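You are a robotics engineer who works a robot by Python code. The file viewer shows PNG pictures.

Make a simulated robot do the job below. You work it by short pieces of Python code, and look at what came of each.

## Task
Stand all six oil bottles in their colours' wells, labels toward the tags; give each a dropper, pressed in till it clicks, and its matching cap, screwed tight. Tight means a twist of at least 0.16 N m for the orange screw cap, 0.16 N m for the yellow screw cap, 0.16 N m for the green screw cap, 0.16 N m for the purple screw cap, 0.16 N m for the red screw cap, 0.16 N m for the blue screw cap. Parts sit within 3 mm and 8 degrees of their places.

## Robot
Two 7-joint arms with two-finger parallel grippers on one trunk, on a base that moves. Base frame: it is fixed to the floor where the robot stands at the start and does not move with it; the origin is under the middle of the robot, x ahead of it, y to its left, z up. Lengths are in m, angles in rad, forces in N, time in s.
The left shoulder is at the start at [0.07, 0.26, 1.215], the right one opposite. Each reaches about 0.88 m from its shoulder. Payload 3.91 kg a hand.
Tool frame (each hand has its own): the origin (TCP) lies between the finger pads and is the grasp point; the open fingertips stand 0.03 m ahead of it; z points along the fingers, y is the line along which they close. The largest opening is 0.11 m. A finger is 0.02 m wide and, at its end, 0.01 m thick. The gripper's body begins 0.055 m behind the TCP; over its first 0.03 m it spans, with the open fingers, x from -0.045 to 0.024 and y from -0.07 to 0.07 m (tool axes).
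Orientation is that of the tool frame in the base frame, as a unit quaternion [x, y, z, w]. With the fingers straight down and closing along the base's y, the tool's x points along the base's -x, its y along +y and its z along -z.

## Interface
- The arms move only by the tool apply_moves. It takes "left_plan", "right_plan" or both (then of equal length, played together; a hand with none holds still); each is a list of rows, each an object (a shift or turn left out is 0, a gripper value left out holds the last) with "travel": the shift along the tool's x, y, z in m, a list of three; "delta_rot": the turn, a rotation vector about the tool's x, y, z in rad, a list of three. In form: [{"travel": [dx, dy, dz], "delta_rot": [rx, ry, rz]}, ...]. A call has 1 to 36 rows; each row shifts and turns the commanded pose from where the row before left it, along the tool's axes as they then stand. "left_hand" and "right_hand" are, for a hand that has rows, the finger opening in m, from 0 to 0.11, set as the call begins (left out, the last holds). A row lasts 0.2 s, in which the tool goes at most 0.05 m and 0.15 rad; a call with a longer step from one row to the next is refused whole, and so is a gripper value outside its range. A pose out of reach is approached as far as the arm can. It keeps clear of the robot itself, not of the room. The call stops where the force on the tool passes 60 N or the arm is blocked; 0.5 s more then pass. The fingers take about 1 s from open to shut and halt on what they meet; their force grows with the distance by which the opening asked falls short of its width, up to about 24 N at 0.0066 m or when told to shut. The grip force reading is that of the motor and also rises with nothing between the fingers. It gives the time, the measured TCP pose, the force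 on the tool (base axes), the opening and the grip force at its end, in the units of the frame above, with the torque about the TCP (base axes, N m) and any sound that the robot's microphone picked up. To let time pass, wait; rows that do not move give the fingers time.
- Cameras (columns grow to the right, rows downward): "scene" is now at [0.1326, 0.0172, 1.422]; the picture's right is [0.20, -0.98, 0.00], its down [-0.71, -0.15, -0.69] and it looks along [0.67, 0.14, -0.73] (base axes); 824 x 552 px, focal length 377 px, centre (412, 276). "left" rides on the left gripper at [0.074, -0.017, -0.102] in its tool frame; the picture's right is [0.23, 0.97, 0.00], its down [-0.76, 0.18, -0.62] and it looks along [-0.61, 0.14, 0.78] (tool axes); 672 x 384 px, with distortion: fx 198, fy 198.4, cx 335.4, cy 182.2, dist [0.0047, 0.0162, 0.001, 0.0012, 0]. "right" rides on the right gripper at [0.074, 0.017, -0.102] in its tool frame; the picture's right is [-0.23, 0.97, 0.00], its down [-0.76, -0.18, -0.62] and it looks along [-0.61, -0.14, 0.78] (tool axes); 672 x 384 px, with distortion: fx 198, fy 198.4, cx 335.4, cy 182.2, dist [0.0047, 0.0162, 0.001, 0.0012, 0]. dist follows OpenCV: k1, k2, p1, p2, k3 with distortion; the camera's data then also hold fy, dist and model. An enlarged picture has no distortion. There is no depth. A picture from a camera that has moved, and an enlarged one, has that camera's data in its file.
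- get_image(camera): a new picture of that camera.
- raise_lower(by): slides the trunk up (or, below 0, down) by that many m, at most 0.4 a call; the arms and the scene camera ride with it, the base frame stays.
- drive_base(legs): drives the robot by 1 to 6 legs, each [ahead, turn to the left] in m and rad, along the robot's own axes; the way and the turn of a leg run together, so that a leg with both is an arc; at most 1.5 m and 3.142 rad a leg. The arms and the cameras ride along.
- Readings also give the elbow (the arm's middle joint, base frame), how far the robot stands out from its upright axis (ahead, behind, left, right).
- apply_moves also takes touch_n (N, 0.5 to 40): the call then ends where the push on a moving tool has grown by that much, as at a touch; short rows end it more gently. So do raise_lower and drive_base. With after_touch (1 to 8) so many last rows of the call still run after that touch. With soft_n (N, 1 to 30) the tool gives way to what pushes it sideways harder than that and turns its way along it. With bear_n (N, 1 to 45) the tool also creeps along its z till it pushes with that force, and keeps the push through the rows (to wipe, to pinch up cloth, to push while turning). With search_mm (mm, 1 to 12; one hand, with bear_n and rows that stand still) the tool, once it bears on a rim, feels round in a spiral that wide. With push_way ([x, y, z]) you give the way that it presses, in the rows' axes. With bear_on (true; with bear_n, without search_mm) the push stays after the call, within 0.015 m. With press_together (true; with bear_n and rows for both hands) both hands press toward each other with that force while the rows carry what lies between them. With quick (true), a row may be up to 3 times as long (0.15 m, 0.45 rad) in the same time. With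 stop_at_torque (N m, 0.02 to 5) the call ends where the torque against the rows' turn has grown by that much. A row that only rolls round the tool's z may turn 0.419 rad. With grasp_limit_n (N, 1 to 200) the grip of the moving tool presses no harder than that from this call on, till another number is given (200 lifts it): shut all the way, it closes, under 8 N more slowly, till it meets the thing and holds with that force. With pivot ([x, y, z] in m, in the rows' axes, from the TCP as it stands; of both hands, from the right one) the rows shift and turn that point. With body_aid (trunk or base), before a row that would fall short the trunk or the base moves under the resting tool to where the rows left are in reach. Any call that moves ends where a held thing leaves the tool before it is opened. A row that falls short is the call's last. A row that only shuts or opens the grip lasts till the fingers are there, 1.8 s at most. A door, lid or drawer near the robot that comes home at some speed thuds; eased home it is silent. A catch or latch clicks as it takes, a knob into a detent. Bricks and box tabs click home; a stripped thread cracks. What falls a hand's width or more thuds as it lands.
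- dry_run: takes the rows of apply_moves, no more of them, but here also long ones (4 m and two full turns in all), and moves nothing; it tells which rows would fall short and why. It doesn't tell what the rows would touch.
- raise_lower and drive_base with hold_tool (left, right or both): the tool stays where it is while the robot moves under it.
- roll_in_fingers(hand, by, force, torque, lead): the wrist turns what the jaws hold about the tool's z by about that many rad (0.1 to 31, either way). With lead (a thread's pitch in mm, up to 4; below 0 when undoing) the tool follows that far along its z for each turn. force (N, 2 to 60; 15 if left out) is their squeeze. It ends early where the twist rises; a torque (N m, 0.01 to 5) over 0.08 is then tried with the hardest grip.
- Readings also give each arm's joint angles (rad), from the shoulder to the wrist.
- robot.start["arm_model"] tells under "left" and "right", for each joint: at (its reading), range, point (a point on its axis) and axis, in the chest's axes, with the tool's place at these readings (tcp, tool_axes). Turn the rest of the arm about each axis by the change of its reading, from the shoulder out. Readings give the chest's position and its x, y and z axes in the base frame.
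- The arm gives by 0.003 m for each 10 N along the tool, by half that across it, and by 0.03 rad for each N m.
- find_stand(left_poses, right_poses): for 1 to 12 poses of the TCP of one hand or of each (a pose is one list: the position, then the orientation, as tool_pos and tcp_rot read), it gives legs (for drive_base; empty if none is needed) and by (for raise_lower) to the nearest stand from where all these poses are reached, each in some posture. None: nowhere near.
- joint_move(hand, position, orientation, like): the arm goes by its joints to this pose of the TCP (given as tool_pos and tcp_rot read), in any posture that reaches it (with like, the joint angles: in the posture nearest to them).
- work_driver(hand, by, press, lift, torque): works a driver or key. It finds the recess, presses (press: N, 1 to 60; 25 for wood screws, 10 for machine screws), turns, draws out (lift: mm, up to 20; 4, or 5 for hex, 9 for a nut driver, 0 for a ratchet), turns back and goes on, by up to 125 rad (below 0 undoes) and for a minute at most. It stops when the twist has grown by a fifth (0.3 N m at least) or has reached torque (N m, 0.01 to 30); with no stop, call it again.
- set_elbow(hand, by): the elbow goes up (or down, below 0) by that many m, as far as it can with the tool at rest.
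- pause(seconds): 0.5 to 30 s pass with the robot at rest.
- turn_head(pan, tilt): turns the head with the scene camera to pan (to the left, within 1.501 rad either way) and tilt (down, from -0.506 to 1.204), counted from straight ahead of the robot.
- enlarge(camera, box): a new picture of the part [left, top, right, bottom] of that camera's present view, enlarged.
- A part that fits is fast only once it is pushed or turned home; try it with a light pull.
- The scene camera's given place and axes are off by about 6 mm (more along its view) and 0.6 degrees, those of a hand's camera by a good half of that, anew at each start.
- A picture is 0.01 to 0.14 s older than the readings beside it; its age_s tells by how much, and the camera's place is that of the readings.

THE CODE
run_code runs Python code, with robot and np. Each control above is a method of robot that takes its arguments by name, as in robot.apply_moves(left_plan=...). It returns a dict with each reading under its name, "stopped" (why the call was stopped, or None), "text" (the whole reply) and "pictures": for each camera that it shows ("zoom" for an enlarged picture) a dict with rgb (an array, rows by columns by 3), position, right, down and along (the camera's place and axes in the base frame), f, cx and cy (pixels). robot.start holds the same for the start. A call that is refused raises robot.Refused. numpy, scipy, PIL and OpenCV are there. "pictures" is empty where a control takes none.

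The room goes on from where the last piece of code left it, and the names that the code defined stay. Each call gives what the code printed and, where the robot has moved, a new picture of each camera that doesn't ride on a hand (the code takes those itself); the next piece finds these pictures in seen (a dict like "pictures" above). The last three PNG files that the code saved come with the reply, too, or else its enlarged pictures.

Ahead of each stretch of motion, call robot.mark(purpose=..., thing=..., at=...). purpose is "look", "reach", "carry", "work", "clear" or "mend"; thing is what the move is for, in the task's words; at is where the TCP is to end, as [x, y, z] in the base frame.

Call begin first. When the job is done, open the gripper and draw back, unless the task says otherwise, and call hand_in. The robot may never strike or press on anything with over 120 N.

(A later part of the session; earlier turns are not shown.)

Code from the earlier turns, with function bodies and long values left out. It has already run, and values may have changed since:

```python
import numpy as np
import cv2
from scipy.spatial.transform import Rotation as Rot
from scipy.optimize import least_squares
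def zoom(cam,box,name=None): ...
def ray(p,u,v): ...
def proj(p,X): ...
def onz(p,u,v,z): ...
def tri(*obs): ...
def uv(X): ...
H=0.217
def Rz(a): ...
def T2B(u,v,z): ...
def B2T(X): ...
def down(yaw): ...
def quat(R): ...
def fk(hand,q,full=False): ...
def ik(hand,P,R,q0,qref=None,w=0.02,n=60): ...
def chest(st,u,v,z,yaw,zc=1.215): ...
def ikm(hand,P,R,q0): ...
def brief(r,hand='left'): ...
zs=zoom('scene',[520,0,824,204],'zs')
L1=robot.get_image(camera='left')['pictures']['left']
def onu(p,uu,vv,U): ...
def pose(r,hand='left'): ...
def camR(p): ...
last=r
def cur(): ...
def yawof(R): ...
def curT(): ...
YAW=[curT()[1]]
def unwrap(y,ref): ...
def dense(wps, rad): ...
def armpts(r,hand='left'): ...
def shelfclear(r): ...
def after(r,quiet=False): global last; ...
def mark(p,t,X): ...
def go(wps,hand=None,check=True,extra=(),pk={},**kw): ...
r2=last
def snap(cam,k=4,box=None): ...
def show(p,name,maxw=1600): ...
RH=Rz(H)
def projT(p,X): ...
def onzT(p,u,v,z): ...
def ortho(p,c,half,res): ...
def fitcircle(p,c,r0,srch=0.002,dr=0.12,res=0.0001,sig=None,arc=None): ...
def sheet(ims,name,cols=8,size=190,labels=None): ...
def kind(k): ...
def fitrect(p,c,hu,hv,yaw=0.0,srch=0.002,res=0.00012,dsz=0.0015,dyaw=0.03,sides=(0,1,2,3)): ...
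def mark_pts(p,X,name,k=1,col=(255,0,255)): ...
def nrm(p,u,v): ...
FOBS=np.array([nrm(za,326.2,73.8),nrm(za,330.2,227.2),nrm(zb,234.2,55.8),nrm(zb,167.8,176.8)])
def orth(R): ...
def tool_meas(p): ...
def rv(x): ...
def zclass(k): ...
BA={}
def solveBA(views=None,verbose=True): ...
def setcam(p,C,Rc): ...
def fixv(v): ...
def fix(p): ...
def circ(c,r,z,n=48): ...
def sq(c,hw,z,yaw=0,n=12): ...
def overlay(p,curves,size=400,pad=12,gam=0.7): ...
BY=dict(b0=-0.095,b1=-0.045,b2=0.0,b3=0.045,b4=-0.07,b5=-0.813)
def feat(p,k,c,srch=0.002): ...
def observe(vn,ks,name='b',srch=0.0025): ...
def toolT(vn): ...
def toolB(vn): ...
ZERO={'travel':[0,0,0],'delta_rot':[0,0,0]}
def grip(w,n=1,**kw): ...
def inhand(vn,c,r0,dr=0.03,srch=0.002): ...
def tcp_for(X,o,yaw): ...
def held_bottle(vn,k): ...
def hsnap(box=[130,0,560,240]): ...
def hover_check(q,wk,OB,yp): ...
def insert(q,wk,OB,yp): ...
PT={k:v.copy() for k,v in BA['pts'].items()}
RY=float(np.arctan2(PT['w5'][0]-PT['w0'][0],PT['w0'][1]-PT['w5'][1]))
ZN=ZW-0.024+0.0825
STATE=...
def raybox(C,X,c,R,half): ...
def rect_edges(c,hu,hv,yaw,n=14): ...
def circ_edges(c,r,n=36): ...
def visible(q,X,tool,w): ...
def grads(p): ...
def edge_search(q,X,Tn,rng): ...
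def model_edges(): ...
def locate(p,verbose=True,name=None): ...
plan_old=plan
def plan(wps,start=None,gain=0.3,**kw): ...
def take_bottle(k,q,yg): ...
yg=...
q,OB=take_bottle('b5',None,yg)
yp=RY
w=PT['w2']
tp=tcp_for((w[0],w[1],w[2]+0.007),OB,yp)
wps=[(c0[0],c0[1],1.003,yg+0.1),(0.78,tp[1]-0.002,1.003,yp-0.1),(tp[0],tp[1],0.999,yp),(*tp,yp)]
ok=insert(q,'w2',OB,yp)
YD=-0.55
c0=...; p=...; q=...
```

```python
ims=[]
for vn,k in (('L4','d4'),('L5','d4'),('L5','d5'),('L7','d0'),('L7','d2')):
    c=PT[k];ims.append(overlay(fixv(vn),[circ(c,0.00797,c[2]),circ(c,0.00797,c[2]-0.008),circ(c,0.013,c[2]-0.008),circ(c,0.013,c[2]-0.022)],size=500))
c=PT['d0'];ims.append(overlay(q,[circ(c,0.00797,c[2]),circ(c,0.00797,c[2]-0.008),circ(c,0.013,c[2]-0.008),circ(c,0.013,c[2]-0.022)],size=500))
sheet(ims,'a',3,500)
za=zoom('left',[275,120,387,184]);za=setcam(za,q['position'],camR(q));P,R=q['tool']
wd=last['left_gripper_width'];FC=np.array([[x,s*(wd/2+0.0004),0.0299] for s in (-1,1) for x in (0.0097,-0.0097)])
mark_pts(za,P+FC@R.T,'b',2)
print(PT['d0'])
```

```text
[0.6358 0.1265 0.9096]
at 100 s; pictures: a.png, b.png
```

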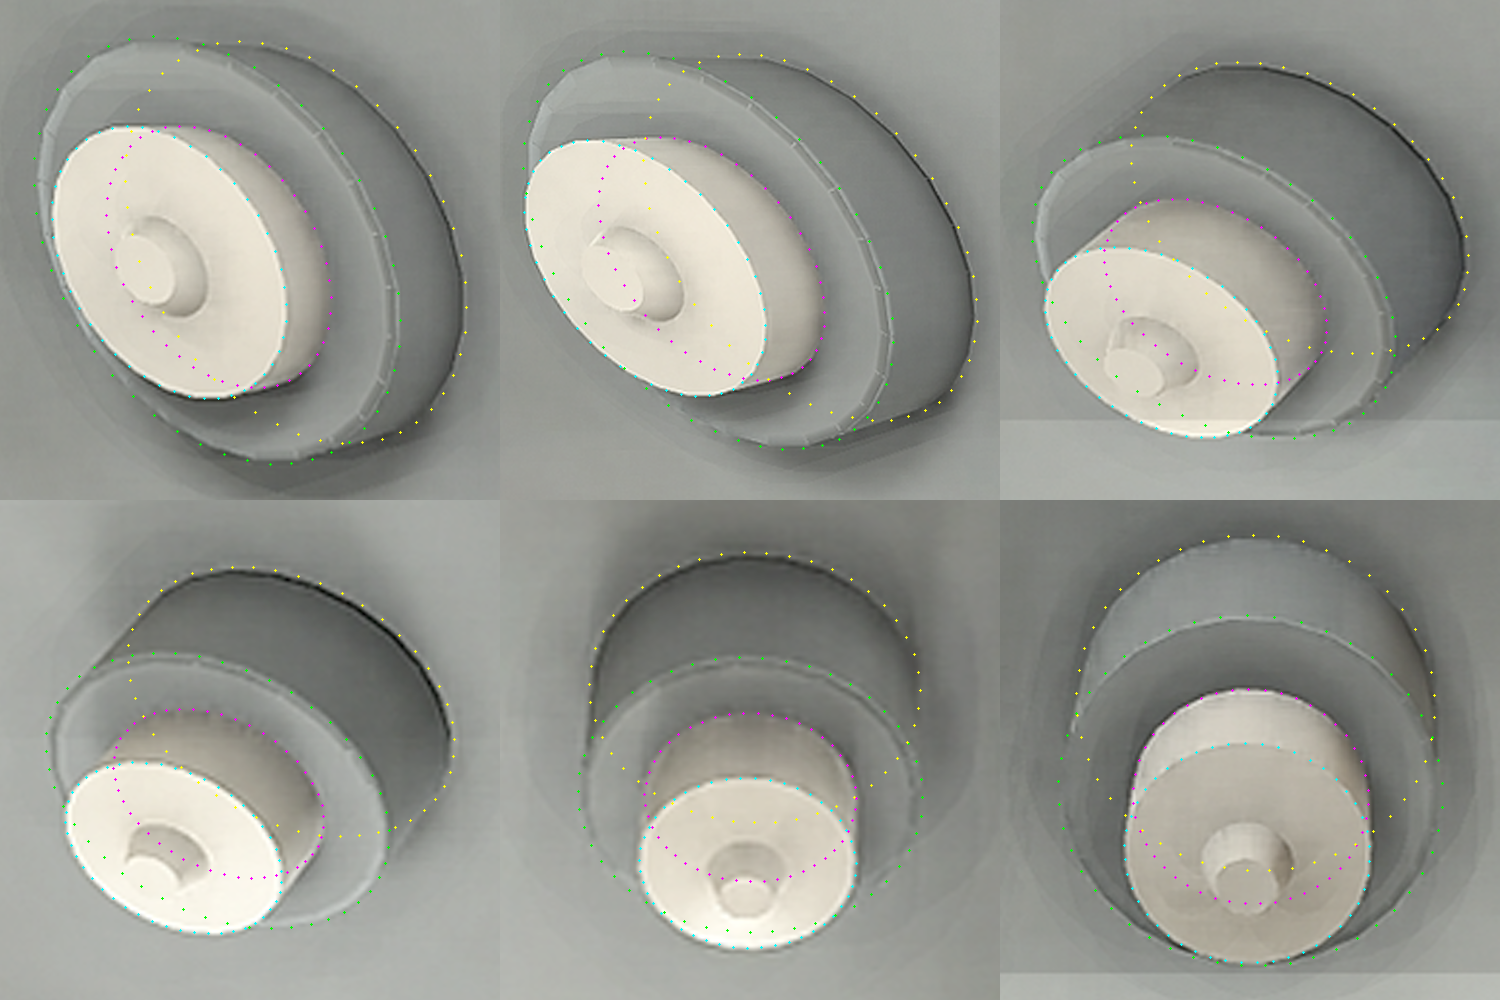

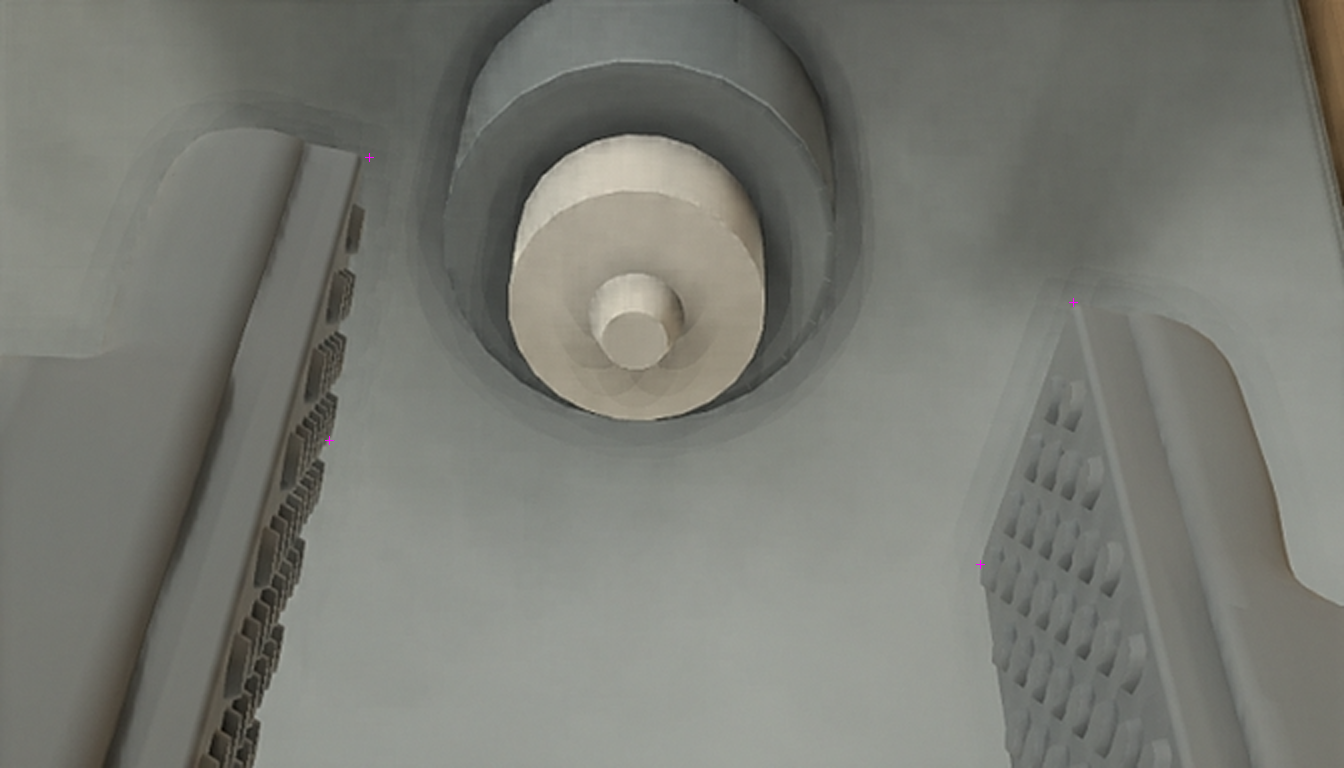

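```python
FOBS=np.vstack([FOBS[:4],[nrm(za,179.8,76.8),nrm(za,537.8,152.2),nrm(za,490.2,282.8)]])
FPT=np.array([[1,-1],[-1,-1],[1,1],[-1,1],[1,-1],[1,1],[-1,1]],float);FW=np.array([0.1099]*4+[0.0416]*3)
def fingfit():
    Mp0,MR0=BA['Mp'],BA['MR']
    def f(x):
        F=np.c_[FPT[:,0]*x[3],FPT[:,1]*(FW/2+x[4]),np.full(len(FW),0.03)];Y=(F-Mp0-x[:3])@(MR0@rv(x[5:8]))
        return np.r_[((Y[:,:2]/Y[:,2:]-FOBS)*Y[:,2:]).ravel()/0.00015,(x[3]-0.0098)/0.0005,x[:3]/0.002,x[5:8]/0.001]
    s=least_squares(f,np.r_[0,0,0,0.0098,0.0005,0,0,0],x_scale=1e-3);print(s.x*1000,s.fun.round(1),np.sqrt(np.diag(np.linalg.inv(s.jac.T@s.jac)))*1000)
fingfit()
```

```text
[ 0.5598  0.0007 -0.8254  9.7989  0.8589 -0.0877 -0.1169  0.1768] [-0.6  0.3 -0.2 -0.6 -1.3 -0.5  0.3  1.7  0.8  0.4 -0.  -0.8  1.1 -0.5 -0.   0.3  0.  -0.4 -0.1 -0.1  0.2] [0.2764 0.1699 0.4383 0.0705 0.1497 0.9928 0.9727 0.7916]
at 100 s; pictures: none, as the robot has not moved
```

```python
YCMD=[YD]
def plan(wps,start=None,gain=0.3,**kw):
    P0,R0_=cur() if start is None else start
    ym=yawof(R0_);dy=(ym-YCMD[0]-H+np.pi)%(2*np.pi)-np.pi
    D=down(ym-dy) if abs(dy)<0.02 else down(ym)
    R1=rv(gain*Rot.from_matrix(R0_@D.T).as_rotvec())@D
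    return plan_old(wps,start=(P0,R1),**kw)
def go(wps,hand=None,check=True,extra=(),pk={},**kw):
    rows,Q=plan(wps,**pk);rows=rows+list(extra)
    assert len(rows)<=36,len(rows)
    if check:
        d=robot.dry_run(left_plan=rows)
        if 'every row is in reach' not in d['text']:
            print(d['text']);raise RuntimeError('dry run')
    if hand is not None: kw['left_hand']=hand
    r=robot.apply_moves(left_plan=rows,**kw)
    if not r['stopped']: YAW[0]=wps[-1][3]
    YCMD[0]=wps[-1][3]
    return after(r)
ZD=0.9336
g=PT['d0']
r=go([(g[0],g[1],0.941,YD),(g[0],g[1],ZD,YD)],hand=0.028,pk=dict(start=q['tool'],step=0.005,rad=0.002,ease=False),touch_n=4)
p=hsnap();q=locate(p);P,R=q['tool'];print('head top in tool',R.T@(T2B(*g)-P))
show(overlay(q,[circ(g,0.00797,g[2]),circ(g,0.022,g[2],4)],size=700),'a')
```

```text
t 101.2 | T [0.6338 0.125  0.9336] yaw -0.549 tilt [ 0.001 -0.003] F [ 0.1  0.1 -1.2] Tq [0.01, 0.02, 0.0] w 0.028 gf 0.0
   q [1.258, 1.492, -1.925, 1.705, -0.913, -0.106, 1.639] elbow [0.48 0.22 1.35] shelf 0.215 chest z 1.3729
   >> left joints allow a turn about the tool's z of: [4.538, -1.222]
locate: n 66 65 med res 0.036 shift [0.5 0.6 0. ] [ 0.5  0.  -0.6] TCP [0.6353 0.1255 0.934 ] yaw -0.55 tilt [ 0.0009 -0.0002]
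head top in tool [0.0002 0.0011 0.0244]
at 101 s; pictures: scene, a.png
```

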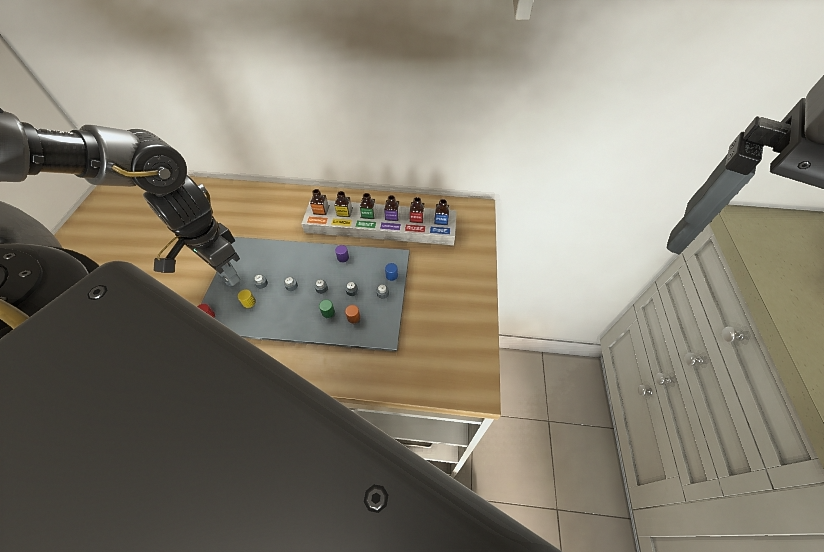

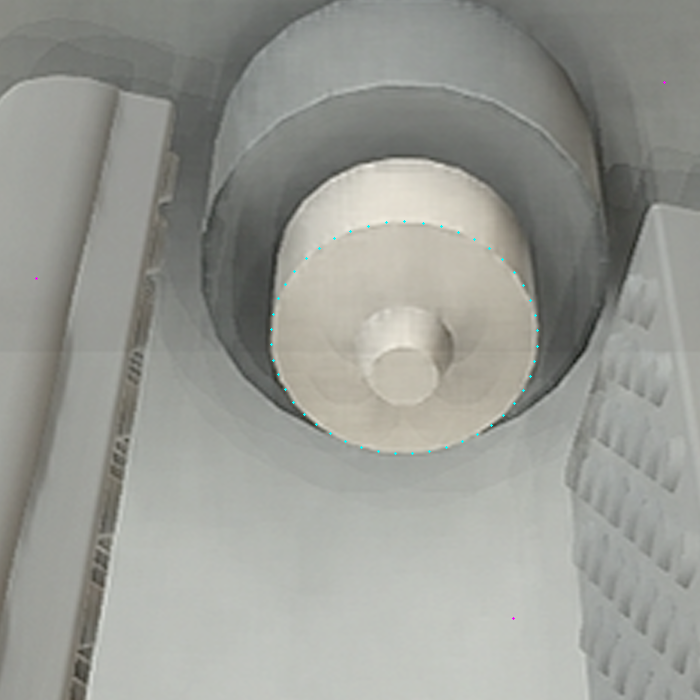

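```python
def row(t=(0,0,0),r=(0,0,0)): return {'travel':[float(v) for v in t],'delta_rot':[float(v) for v in r]}
r=after(robot.apply_moves(left_plan=[row((0,0.0008,0.0004)),ZERO,ZERO],left_hand=0.0))
def dropper_in_hand(q,zt):
    P,R=q['tool'];c=B2T(P+R@np.array([0,0,zt]))
    X,rr,vis=fitcircle(q,c,0.00797,srch=0.0025,dr=0.03);return R.T@(T2B(*X)-P),rr,X
p=hsnap();q=locate(p);P,R=q['tool'];o,rr,X=dropper_in_hand(q,B2T(P)[2]-g[2]);print(o,rr,X)
show(overlay(q,[circ(X,0.00797,X[2]),circ(X,0.00797,X[2]-0.008),circ(g,0.022,g[2],4)],size=700),'a')
```

```text
t 102.3 | T [0.6359 0.1259 0.9351] yaw -0.549 tilt [ 0.001 -0.003] F [1.5 0.9 3. ] Tq [0.0, -0.04, 0.01] w 0.014 gf 23.8
   q [1.26, 1.492, -1.923, 1.705, -0.915, -0.106, 1.637] elbow [0.48 0.22 1.35] shelf 0.214 chest z 1.3729
   >> left joints allow a turn about the tool's z of: [4.538, -1.222]
locate: n 49 49 med res 0.028 shift [0.5 0.2 0. ] [ 0.4  0.  -0.5] TCP [0.6359 0.1258 0.9347] yaw -0.5505 tilt [0.0013 0.0002]
[ 0.0006 -0.0001  0.0251] 0.007927645142857142 [0.6354 0.126  0.9096]
at 102 s; pictures: scene, a.png
```

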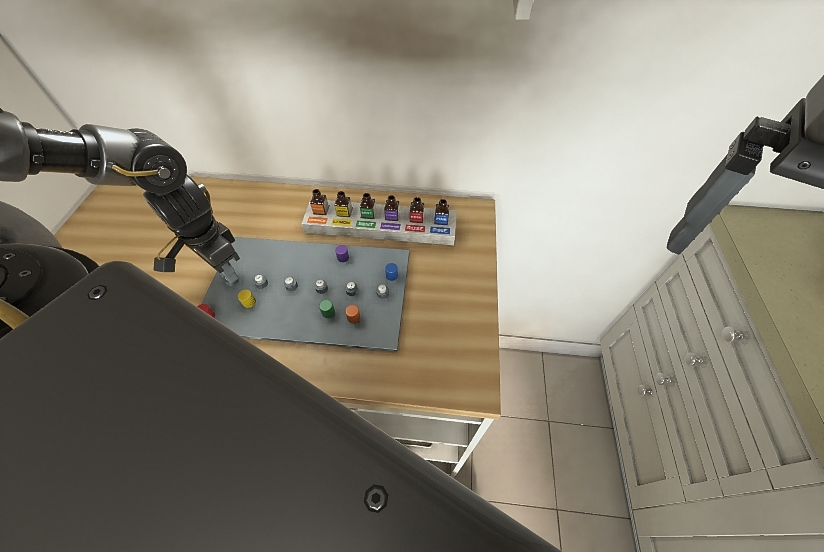

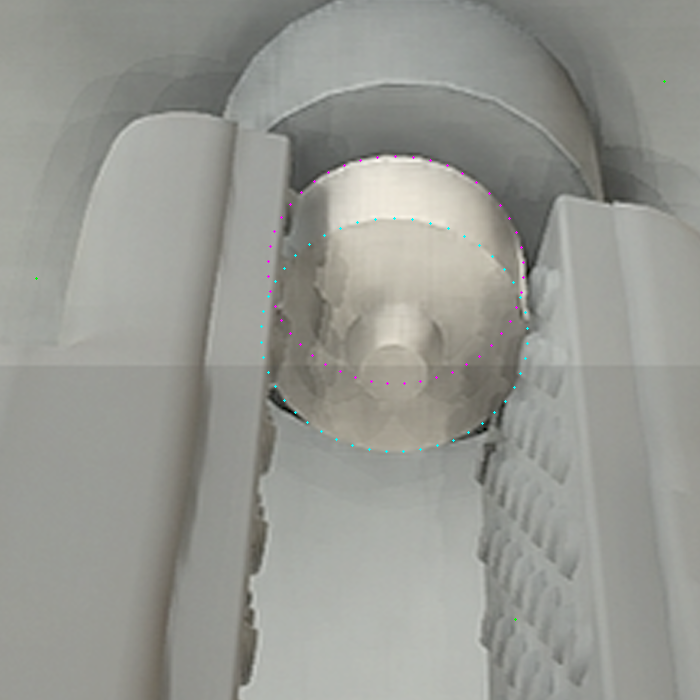

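```python
OD=o.copy();qd=q
def slocate(p):
    grads(p);q0=fix(p);C0,R0_=q0['position'],camR(q0)
    cp=lambda x:setcam(p,C0+x[:3],rv(x[3:])@R0_)
    E=[rect_edges(PT[f't{i}'],0.00995,0.0229,RY) for i in range(6)];X=np.vstack([e[0] for e in E]);Tn=np.vstack([e[1] for e in E]);x=np.zeros(6)
    for rng,sg in((0.004,0.001),(0.002,0.0005),(0.001,0.0002),(0.001,0.0002)):
        e,n,ok,dep=edge_search(cp(x),X,Tn,rng)
        f=lambda x:(((projT(cp(x),X)-e)*n).sum(1)*dep/p['f'])[ok]
        def rs(x):
            r_=f(x)/sg;return np.r_[np.sign(r_)*np.sqrt(np.log1p(r_**2))*0.6,x[:3]/0.001,x[3:]/0.002]
        x=least_squares(rs,x,x_scale=1e-3).x
    print('slocate',int(ok.sum()),np.median(abs(f(x)))*1000,(x*1000).round(1));return cp(x)
def ssnap(): return snap('scene',6,[295,170,465,255])
s=slocate(ssnap());ims=[];NP={}
for i in range(6):
    X,rr,vis=fitcircle(s,np.r_[PT[f'w{i}'][:2],ZN],0.0063,srch=0.003,dr=0.04);NP[i]=X;ims.append(vis);print(i,X,((X-PT[f'w{i}'])*1000).round(1),round(rr*1000,2))
sheet(ims,'b',6,200);show(s,'a')
```

```text
slocate 336 0.07458031405999685 [-0.2 -0.1 -0.2  0.   0.  -0.1]
0 [ 0.8461 -0.0216  0.9709] [ 0.1  0.3 58.5] 6.23
1 [ 0.8458 -0.0794  0.9709] [-0.5  0.4 58.5] 6.24
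2 [ 0.8465 -0.1386  0.9709] [-0.1 -0.8 58.5] 6.24
3 [ 0.8461 -0.1957  0.9709] [-0.8  0.2 58.5] 6.22
4 [ 0.8467 -0.2543  0.9709] [-0.5 -0.5 58.5] 6.21
5 [ 0.8471 -0.3124  0.9709] [-0.3 -0.7 58.5] 6.24
at 102 s; pictures: b.png, a.png
```

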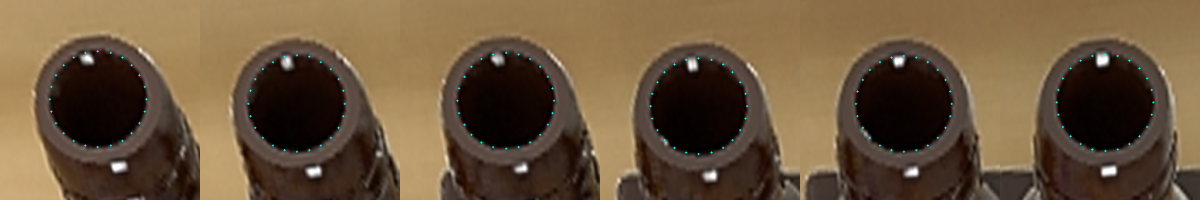

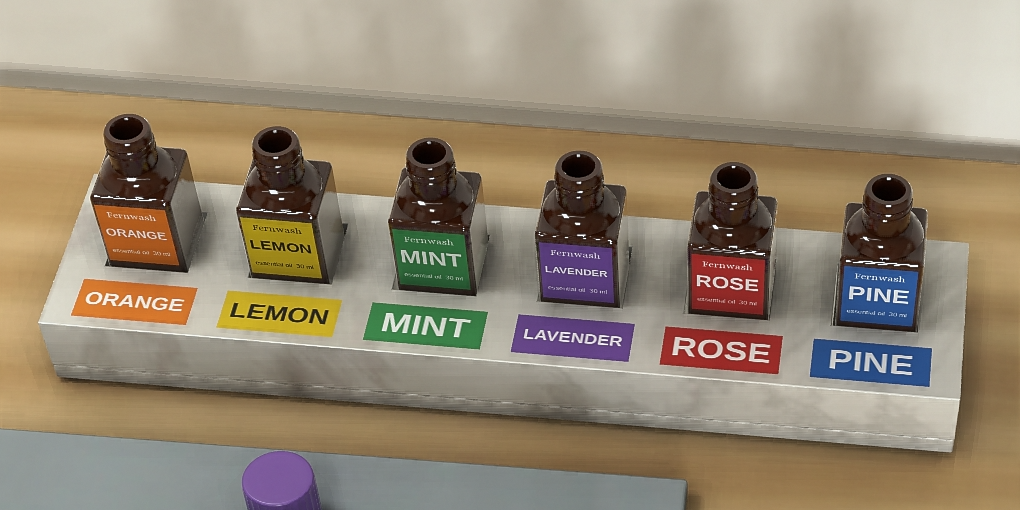

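```python
s3=dict(fixv('S3'),f=377.,cx=412.,cy=276.);s1=fix(dict(zs,cam='scene'))
for n,a_,b_ in [('lightbar',(198,261),(425,16)),('board',(461,297),(514,15)),('panel',(468,376),(524,43))]:
    X,e=tri((s1,*a_),(s3,*b_));print(n,B2T(X),e[0])
X,e=tri((s1,461,297),(fix(dict(L1,cam='left',read=r2)),607,240)) if False else (None,None)
for U in (0.76,0.78,0.80,0.84): print(U,onu(s1,198,261,U),onu(s3,425,16,U))
```

```text
lightbar [ 0.7322 -0.2701  1.4041] 0.0002145984083432039
board [ 0.7139 -0.3718  1.4168] 0.0002311485500013404
panel [ 0.7158 -0.3898  1.3871] 0.0005072144569505291
0.76 [ 0.76   -0.2686  1.3932] [ 0.76   -0.2679  1.394 ]
0.78 [ 0.78   -0.2675  1.3856] [ 0.78   -0.2662  1.3865]
0.8 [ 0.8    -0.2665  1.3779] [ 0.8    -0.2645  1.3791]
0.84 [ 0.84   -0.2644  1.3626] [ 0.84   -0.2612  1.3642]
at 102 s; pictures: none, as the robot has not moved
```

```python
STATE['held']='drop';STATE['drop'].pop('d0')
STATE['extra']=[circ_edges(np.r_[PT['d0'][:2],0.9016],0.0127)][:0]
n=NP[0];c0=B2T(qd['tool'][0])
tp=tcp_for((n[0],n[1],ZN+0.008+0.014+0.004),OD,YD);print(tp)
mark('carry','dropper',tcp_for((n[0],n[1],ZN+0.008),OD,YD))
r=go([(c0[0],c0[1],0.985,YD),(0.79,0.02,1.033,YD),(tp[0],tp[1],1.033,YD),(*tp,YD)],pk=dict(start=qd['tool'],rad=[0.02,0.04,0.01]))
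p=hsnap();q=locate(p,name='a')
za=zoom('left',[270,90,382,154]);za=setcam(za,q['position'],camR(q));show(cv2.resize(za['rgb'],None,fx=2,fy=2,interpolation=cv2.INTER_CUBIC),'b')
s=slocate(ssnap());u_,v_=projT(s,n)[0];show(cv2.resize(s['rgb'][:300,:300],None,fx=3,fy=3,interpolation=cv2.INTER_CUBIC),'c')
```

```text
[ 0.8467 -0.0218  1.022 ]
t 104.8 | T [ 0.8459 -0.0218  1.0208] yaw -0.551 tilt [-0.001 -0.002] F [0.4 0.5 0.4] Tq [-0.01, 0.04, 0.0] w 0.014 gf 23.8
   q [1.52, 0.881, -1.874, 0.96, -1.269, 0.168, 1.566] elbow [0.63 0.04 1.35] shelf 0.074 chest z 1.3725
   >> left joints allow a turn about the tool's z of: [4.887, -1.571]
locate: n 264 264 med res 0.045 shift [ 0.4 -1.2  0.2] [-0.1 -0.5 -1.5] TCP [ 0.8465 -0.0236  1.0212] yaw -0.5514 tilt [ 0.0002 -0.0011]
slocate 336 0.07256407819296035 [-0.1 -0.1 -0.2  0.1 -0.  -0.1]
at 105 s; pictures: scene, a.png, b.png, c.png
```

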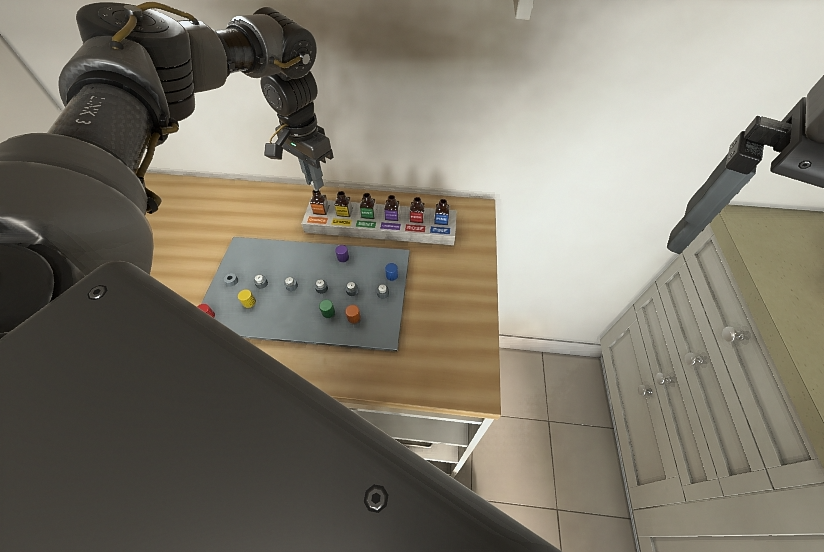

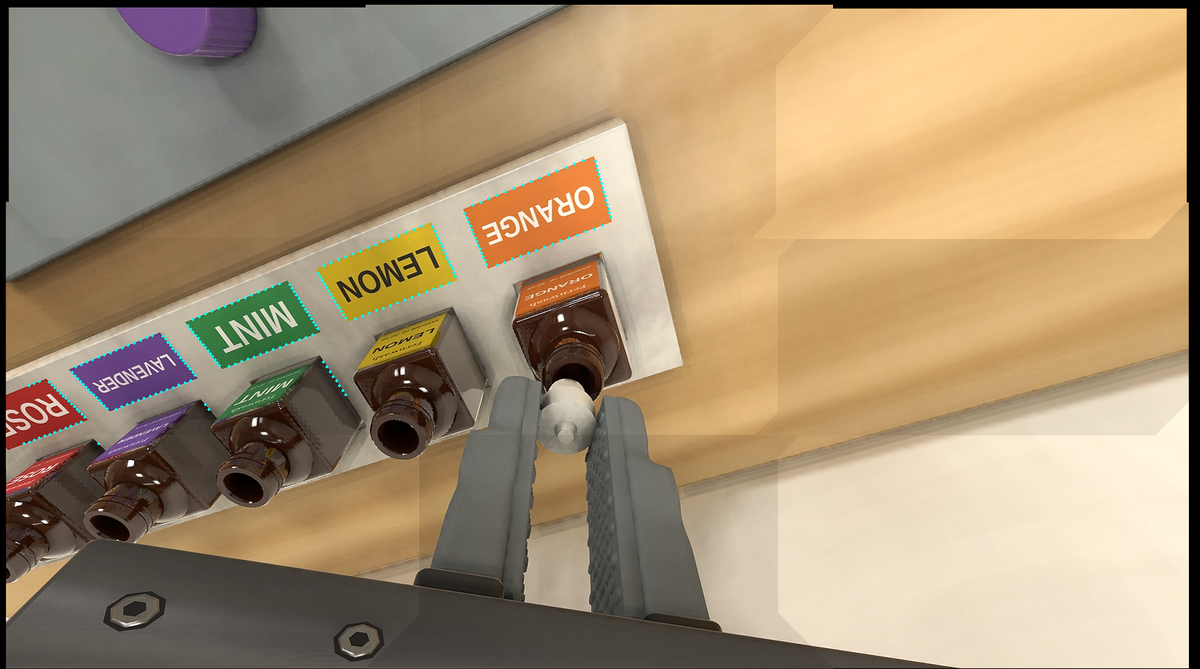

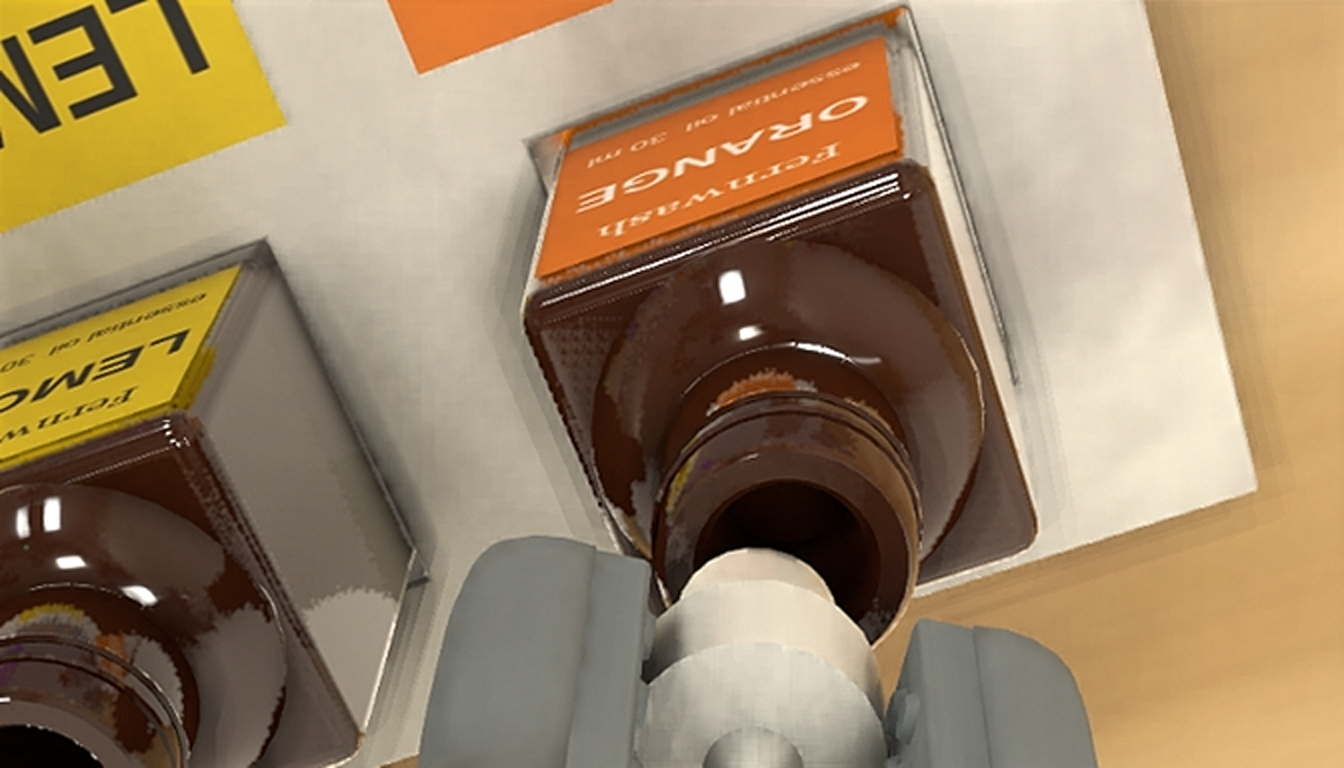

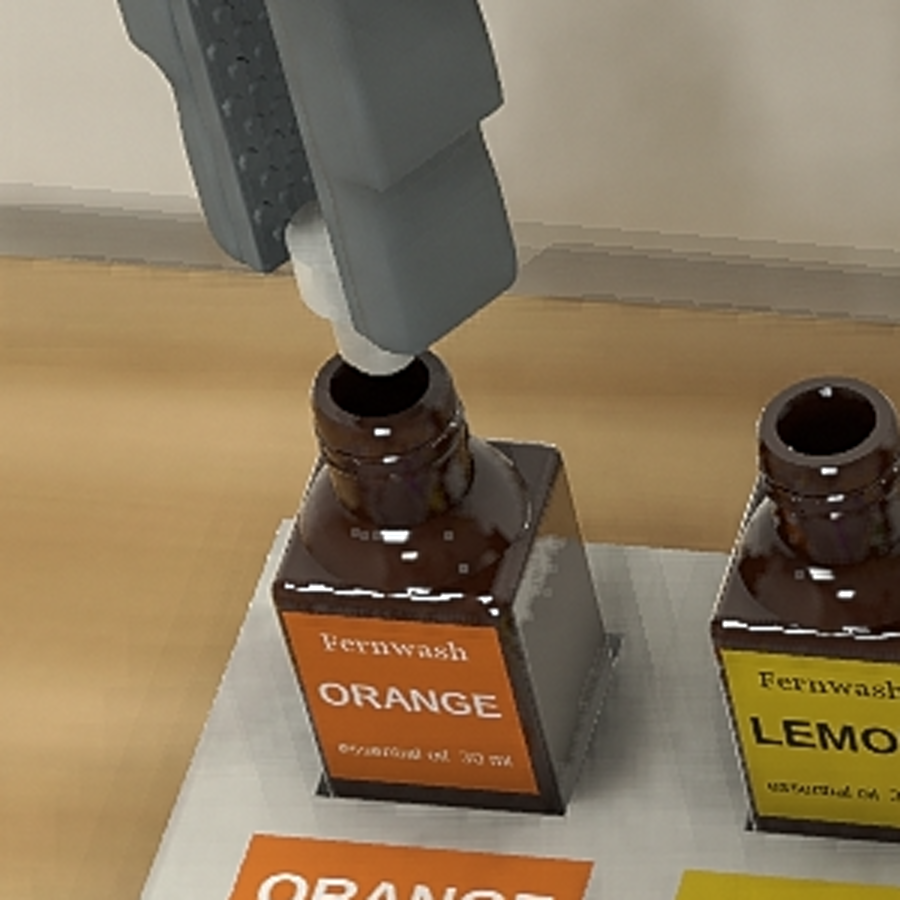

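```python
for i in (1,2):
    X,rr,vis=fitcircle(q,NP[i],0.0063,srch=0.002,dr=0.03)
    Y,e=tri((q,*projT(q,X)[0]),(s,*projT(s,NP[i])[0]));print(i,X,B2T(Y),e[0])
def arcfit(q,c,r0,half=1.5,srch=0.0015):
    d=B2T(q['position'])-c;a=np.arctan2(-d[0],-d[1])
    return fitcircle(q,c,r0,srch=srch,dr=0.0,arc=(a-half,a+half))
X,rr,vis=arcfit(q,NP[0],0.0063,1.4);print('mouth0',X,NP[0])
o,rr,Xh=dropper_in_hand(q,OD[2]);print('head',o,rr,Xh)
cs=[circ(Xh,0.00797,Xh[2]),circ(Xh,0.00797,Xh[2]-0.008),circ(Xh,0.0058,Xh[2]-0.018),circ(X,0.0063,X[2]),circ(X,0.0083,X[2])]
sheet([overlay(za,cs,size=700),overlay(s,cs,size=700)],'a',2,700)
```

```text
1 [ 0.846  -0.0791  0.9709] [ 0.8461 -0.0793  0.9706] 4.0850802470553715e-05
2 [ 0.8466 -0.1382  0.9709] [ 0.8467 -0.1385  0.9707] 3.582672490135212e-05
mouth0 [ 0.8462 -0.0213  0.9709] [ 0.8461 -0.0216  0.9709]
head [ 0.0006 -0.0001  0.0251] 0.007964808114285715 [ 0.8459 -0.0234  0.9961]
at 105 s; pictures: a.png
```

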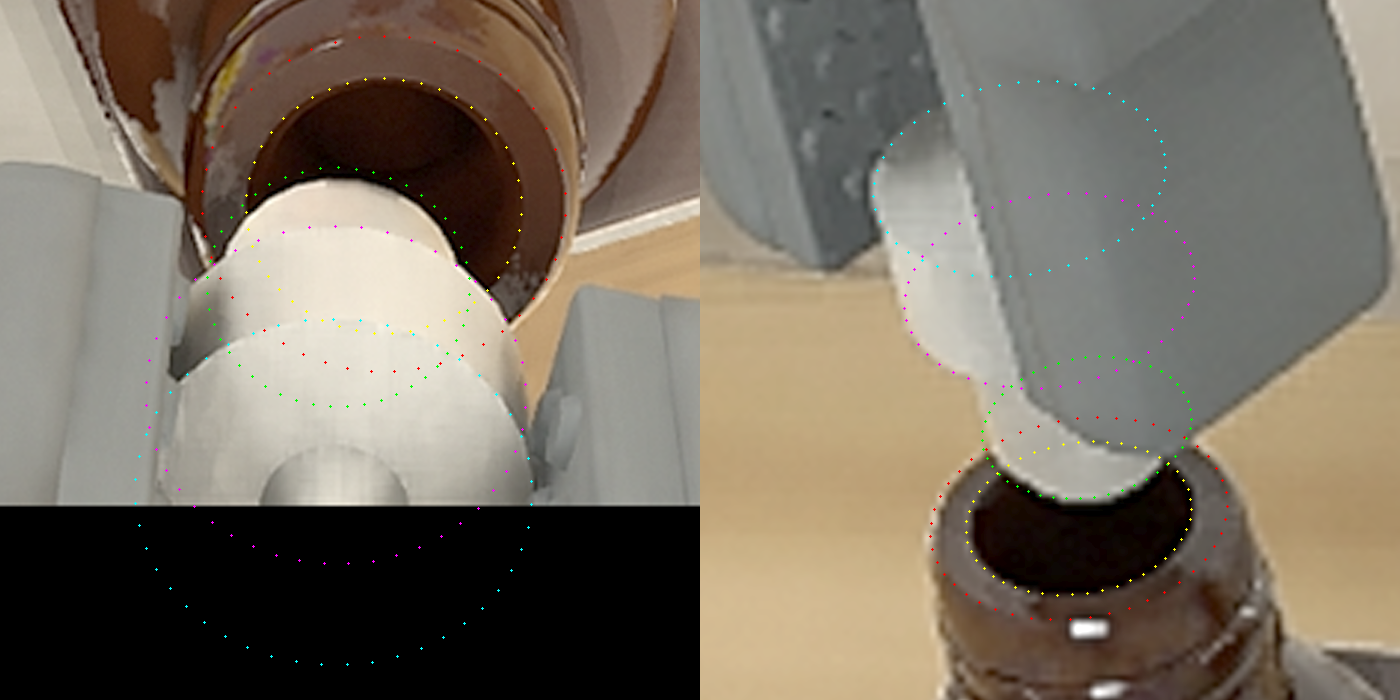

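```python
ZN=0.9706
for i in NP: NP[i]=onzT(s,*projT(s,NP[i])[0],ZN)
def measure_drop(i,q):
    X,rr,vis=arcfit(q,NP[i],0.0063,1.2)
    P,R=q['tool'];tip=B2T(P+R@(OD+[0,0,0.018]))
    print('mouth',X,'map',NP[i],'tip',tip,'off mm',((tip-X)*1000).round(2))
    return X,tip
n=np.r_[0.5*(X[:2]+NP[0][:2]),ZN];NP[0]=n
t1=tcp_for((n[0],n[1],ZN+0.018+0.0015),OD,YD)
r=go([(t1[0],t1[1],t1[2]+0.002,YD),(*t1,YD)],pk=dict(start=q['tool'],step=0.004,rad=0.001,ease=False),touch_n=3)
p=hsnap();q=locate(p);X,tip=measure_drop(0,q)
cs=[circ(tip,0.00797,tip[2]+0.018),circ(tip,0.00797,tip[2]+0.01),circ(tip,0.0053,tip[2]),circ(X,0.0063,X[2]),circ(X,0.0083,X[2])]
show(overlay(q,cs,size=700),'a')
```

```text
t 105.5 | T [ 0.8451 -0.0194  1.0146] yaw -0.549 tilt [-0.003 -0.001] F [0.  0.  0.7] Tq [-0.02, -0.04, 0.0] w 0.014 gf 23.8
   q [1.506, 0.885, -1.873, 0.956, -1.257, 0.168, 1.56] elbow [0.63 0.04 1.35] shelf 0.078 chest z 1.3725
   >> left joints allow a turn about the tool's z of: [4.887, -1.571]
locate: n 255 255 med res 0.045 shift [-0.4 -0.4 -0.4] [ 0.   0.1 -0.9] TCP [ 0.8452 -0.0199  1.0147] yaw -0.5509 tilt [-0.0015 -0.0003]
mouth [ 0.8459 -0.0206  0.9706] map [ 0.8463 -0.0214  0.9706] tip [ 0.8446 -0.0197  0.9715] off mm [-1.27  0.86  0.94]
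at 106 s; pictures: scene, a.png
```

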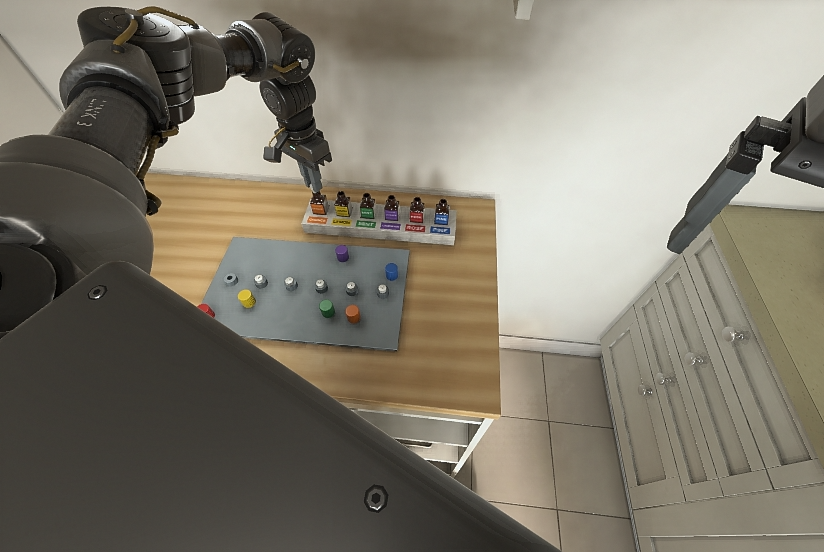

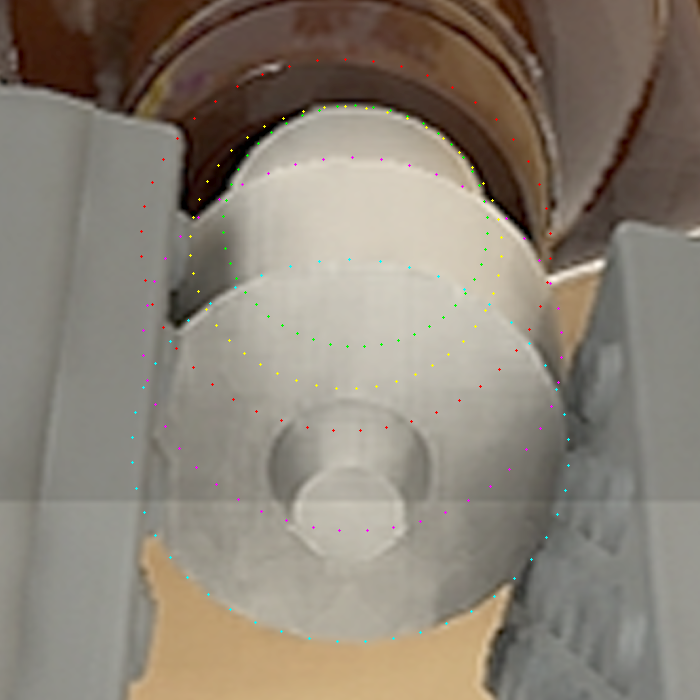

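```python
def nudge(d,n=1,**kw):
    P,R=cur();t=R.T@(RH@np.array(d))/n
    return after(robot.apply_moves(left_plan=[row(t)]*n,**kw))
def tip_off(i,q,o,name='a'):
    P,R=q['tool'];tip=B2T(P+R@(o+[0,0,0.018]));X=NP[i];print('tip off mm',((tip-X)*1000).round(2))
    cs=[circ(tip,0.00797,tip[2]+0.018),circ(tip,0.00797,tip[2]+0.01),circ(tip,0.0053,tip[2]),circ(X,0.0063,X[2]),circ(X,0.0083,X[2])]
    if name: show(overlay(q,cs,size=600),name)
    return tip-X
e=tip_off(0,q,OD,None)
r=nudge((-e[0]*0.85,-e[1]*0.85,0))
p=hsnap();q=locate(p);e=tip_off(0,q,OD)
```

```text
tip off mm [-1.7   1.68  0.94]
t 106.1 | T [ 0.8472 -0.0204  1.015 ] yaw -0.551 tilt [-0.003 -0.001] F [-0.9  0.2  0.3] Tq [0.0, 0.0, -0.01] w 0.014 gf 23.9
   q [1.506, 0.876, -1.876, 0.941, -1.257, 0.173, 1.555] elbow [0.63 0.04 1.35] shelf 0.078 chest z 1.3725
   >> left joints allow a turn about the tool's z of: [4.887, -1.571]
locate: n 254 254 med res 0.048 shift [ 0.2 -0.7 -0.3] [ 0.6  0.  -1.2] TCP [ 0.8472 -0.0214  1.0147] yaw -0.5513 tilt [-0.001  -0.0015]
tip off mm [0.32 0.12 1.01]
at 106 s; pictures: scene, a.png
```

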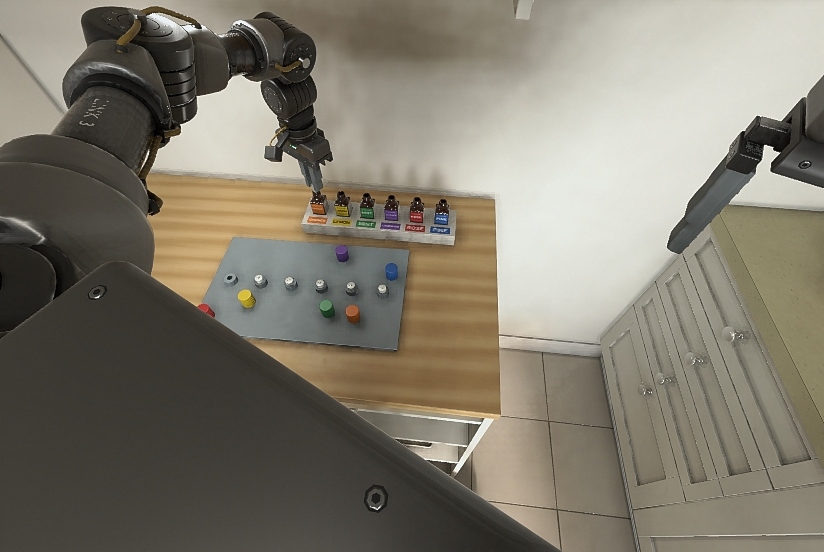

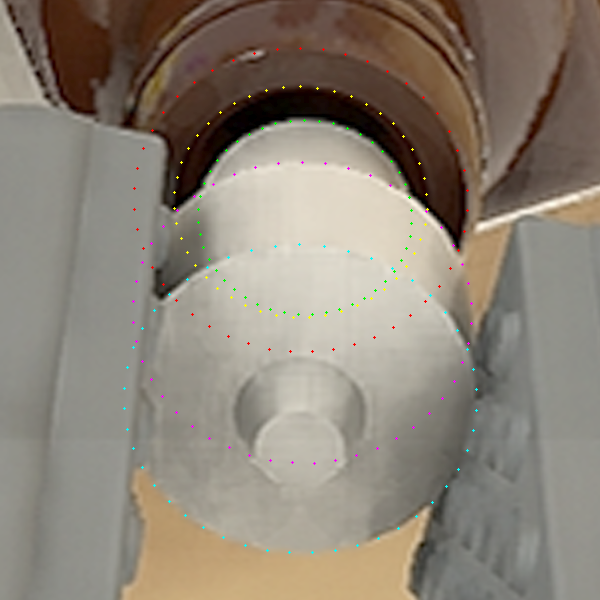

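```python
mark('work','dropper',tcp_for((n[0],n[1],ZN+0.008),OD,YD))
r=nudge((0,0,-0.018),n=7,touch_n=18)
def seat_report(i,name='a'):
    q=locate(hsnap());P,R=q['tool'];X=NP[i]
    print('head underside above rim if not slipped, mm',round((B2T(P+R@OD)[2]-0.008-ZN)*1000,2))
    s=slocate(ssnap());cs=[circ(X,0.00797,ZN+0.008),circ(X,0.00797,ZN),circ(X,0.0083,ZN),circ(X,0.014,ZN,3)]
    sheet([overlay(q,cs,size=600),overlay(s,cs,size=600)],name,2,600);return q
q=seat_report(0)
```

```text
t 107.9 | T [ 0.8469 -0.0211  1.0043] yaw -0.549 tilt [ 0.004 -0.001] F [ 0.3  1.7 15.3] Tq [0.05, 0.03, 0.02] w 0.014 gf 23.8
   q [1.475, 0.864, -1.873, 0.913, -1.23, 0.175, 1.546] elbow [0.63 0.04 1.34] shelf 0.086 chest z 1.3737
   >> left joints allow a turn about the tool's z of: [4.887, -1.571]
   >> heard: snap
locate: n 246 246 med res 0.042 shift [ 0.3 -0.6 -0.6] [ 0.9 -0.2 -0. ] TCP [ 0.8468 -0.022   1.0035] yaw -0.55 tilt [0.0043 0.0005]
head underside above rim if not slipped, mm -0.2
slocate 336 0.05178218859539828 [-0.2 -0.1 -0.2  0.  -0.  -0.1]
at 108 s; pictures: scene, a.png
```

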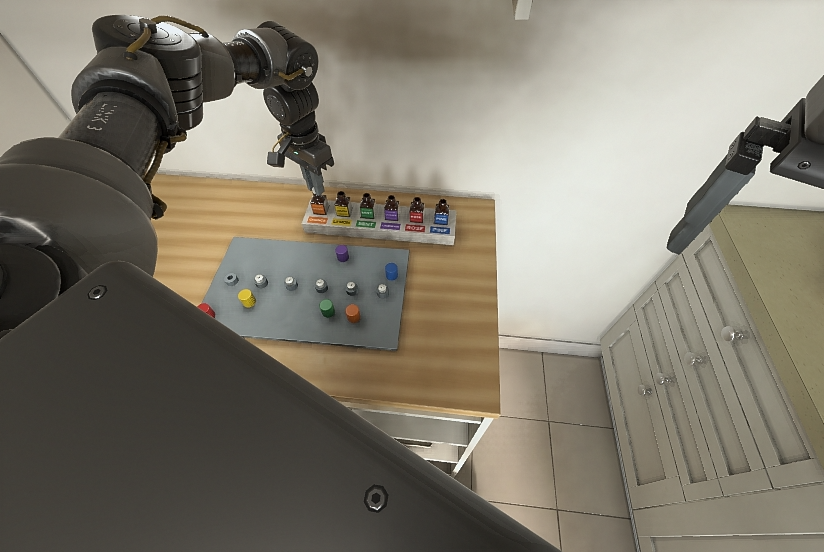

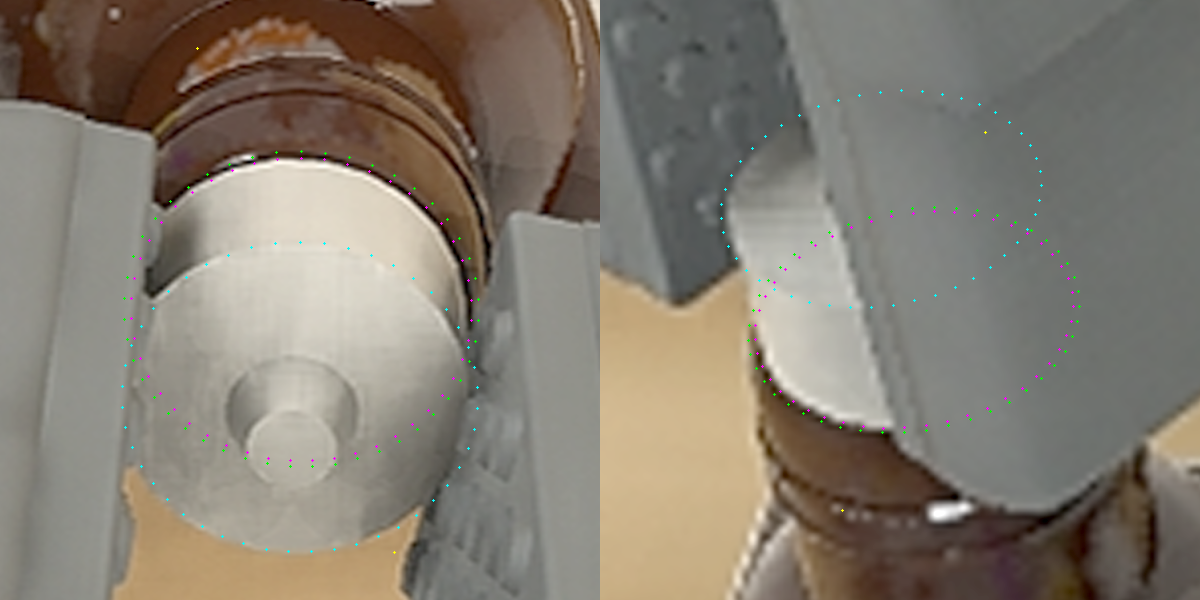

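```python
def leave_to(g,zend,yaw,hand,zsafe=1.028,mid=None):
    c0,y0=curT()
    wps=[(c0[0],c0[1],c0[2]+0.004,y0),(c0[0]-0.004,c0[1],zsafe,y0)]
    wps+=[(0.78,c0[1]+(g[1]-c0[1])*0.25,zsafe-0.004,y0+(yaw-y0)*0.3),(g[0],g[1],zend+0.03,yaw),(g[0],g[1],zend,yaw)]
    return go(wps,hand=hand,pk=dict(rad=[0.003,0.012,0.05,0.02]),extra=[ZERO])
c0=curT()[0];mark('clear','dropper',(c0[0],c0[1],1.028))
r=nudge((0,0,0.0045));r=grip(0.03)
STATE['held']=None
g=PT['d1'];mark('reach','dropper',(g[0],g[1],ZD))
r=leave_to(g,0.942,YD,0.03)
p=hsnap();q=locate(p,name='a');print(((B2T(q['tool'][0])-g)*1000).round(1))
```

```text
t 108.6 | T [ 0.8472 -0.0212  1.0043] yaw -0.549 tilt [0. 0.] F [-0.3  1.2  5.7] Tq [0.04, 0.0, -0.02] w 0.014 gf 24.6
   q [1.478, 0.866, -1.871, 0.916, -1.237, 0.175, 1.546] elbow [0.63 0.04 1.34] shelf 0.086 chest z 1.3729
   >> left joints allow a turn about the tool's z of: [4.887, -1.571]
t 109.5 | T [ 0.8471 -0.0216  1.0018] yaw -0.551 tilt [-0.003 -0.001] F [ 0.7  1.2 -0.3] Tq [0.03, 0.01, -0.02] w 0.0295 gf 0.0
   q [1.478, 0.866, -1.871, 0.915, -1.237, 0.176, 1.545] elbow [0.63 0.04 1.34] shelf 0.085 chest z 1.3739
   >> left joints allow a turn about the tool's z of: [4.887, -1.571]
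t 111.9 | T [0.6386 0.0622 0.943 ] yaw -0.549 tilt [-0.003 -0.001] F [-0.6  0.6 -0.1] Tq [0.03, 0.04, 0.02] w 0.0295 gf 0.0
   q [1.342, 1.405, -1.948, 1.826, -0.993, -0.178, 1.831] elbow [0.51 0.2  1.34] shelf 0.202 chest z 1.3716
   >> left joints allow a turn about the tool's z of: [4.887, -1.047]
locate: n 72 67 med res 0.036 shift [ 0.2 -0.7 -0. ] [ 0.4  0.  -0.7] TCP [0.638  0.061  0.9433] yaw -0.5498 tilt [-0.0024 -0.0002]
[ 1.   0.5 33.7]
at 112 s; pictures: scene, a.png
```

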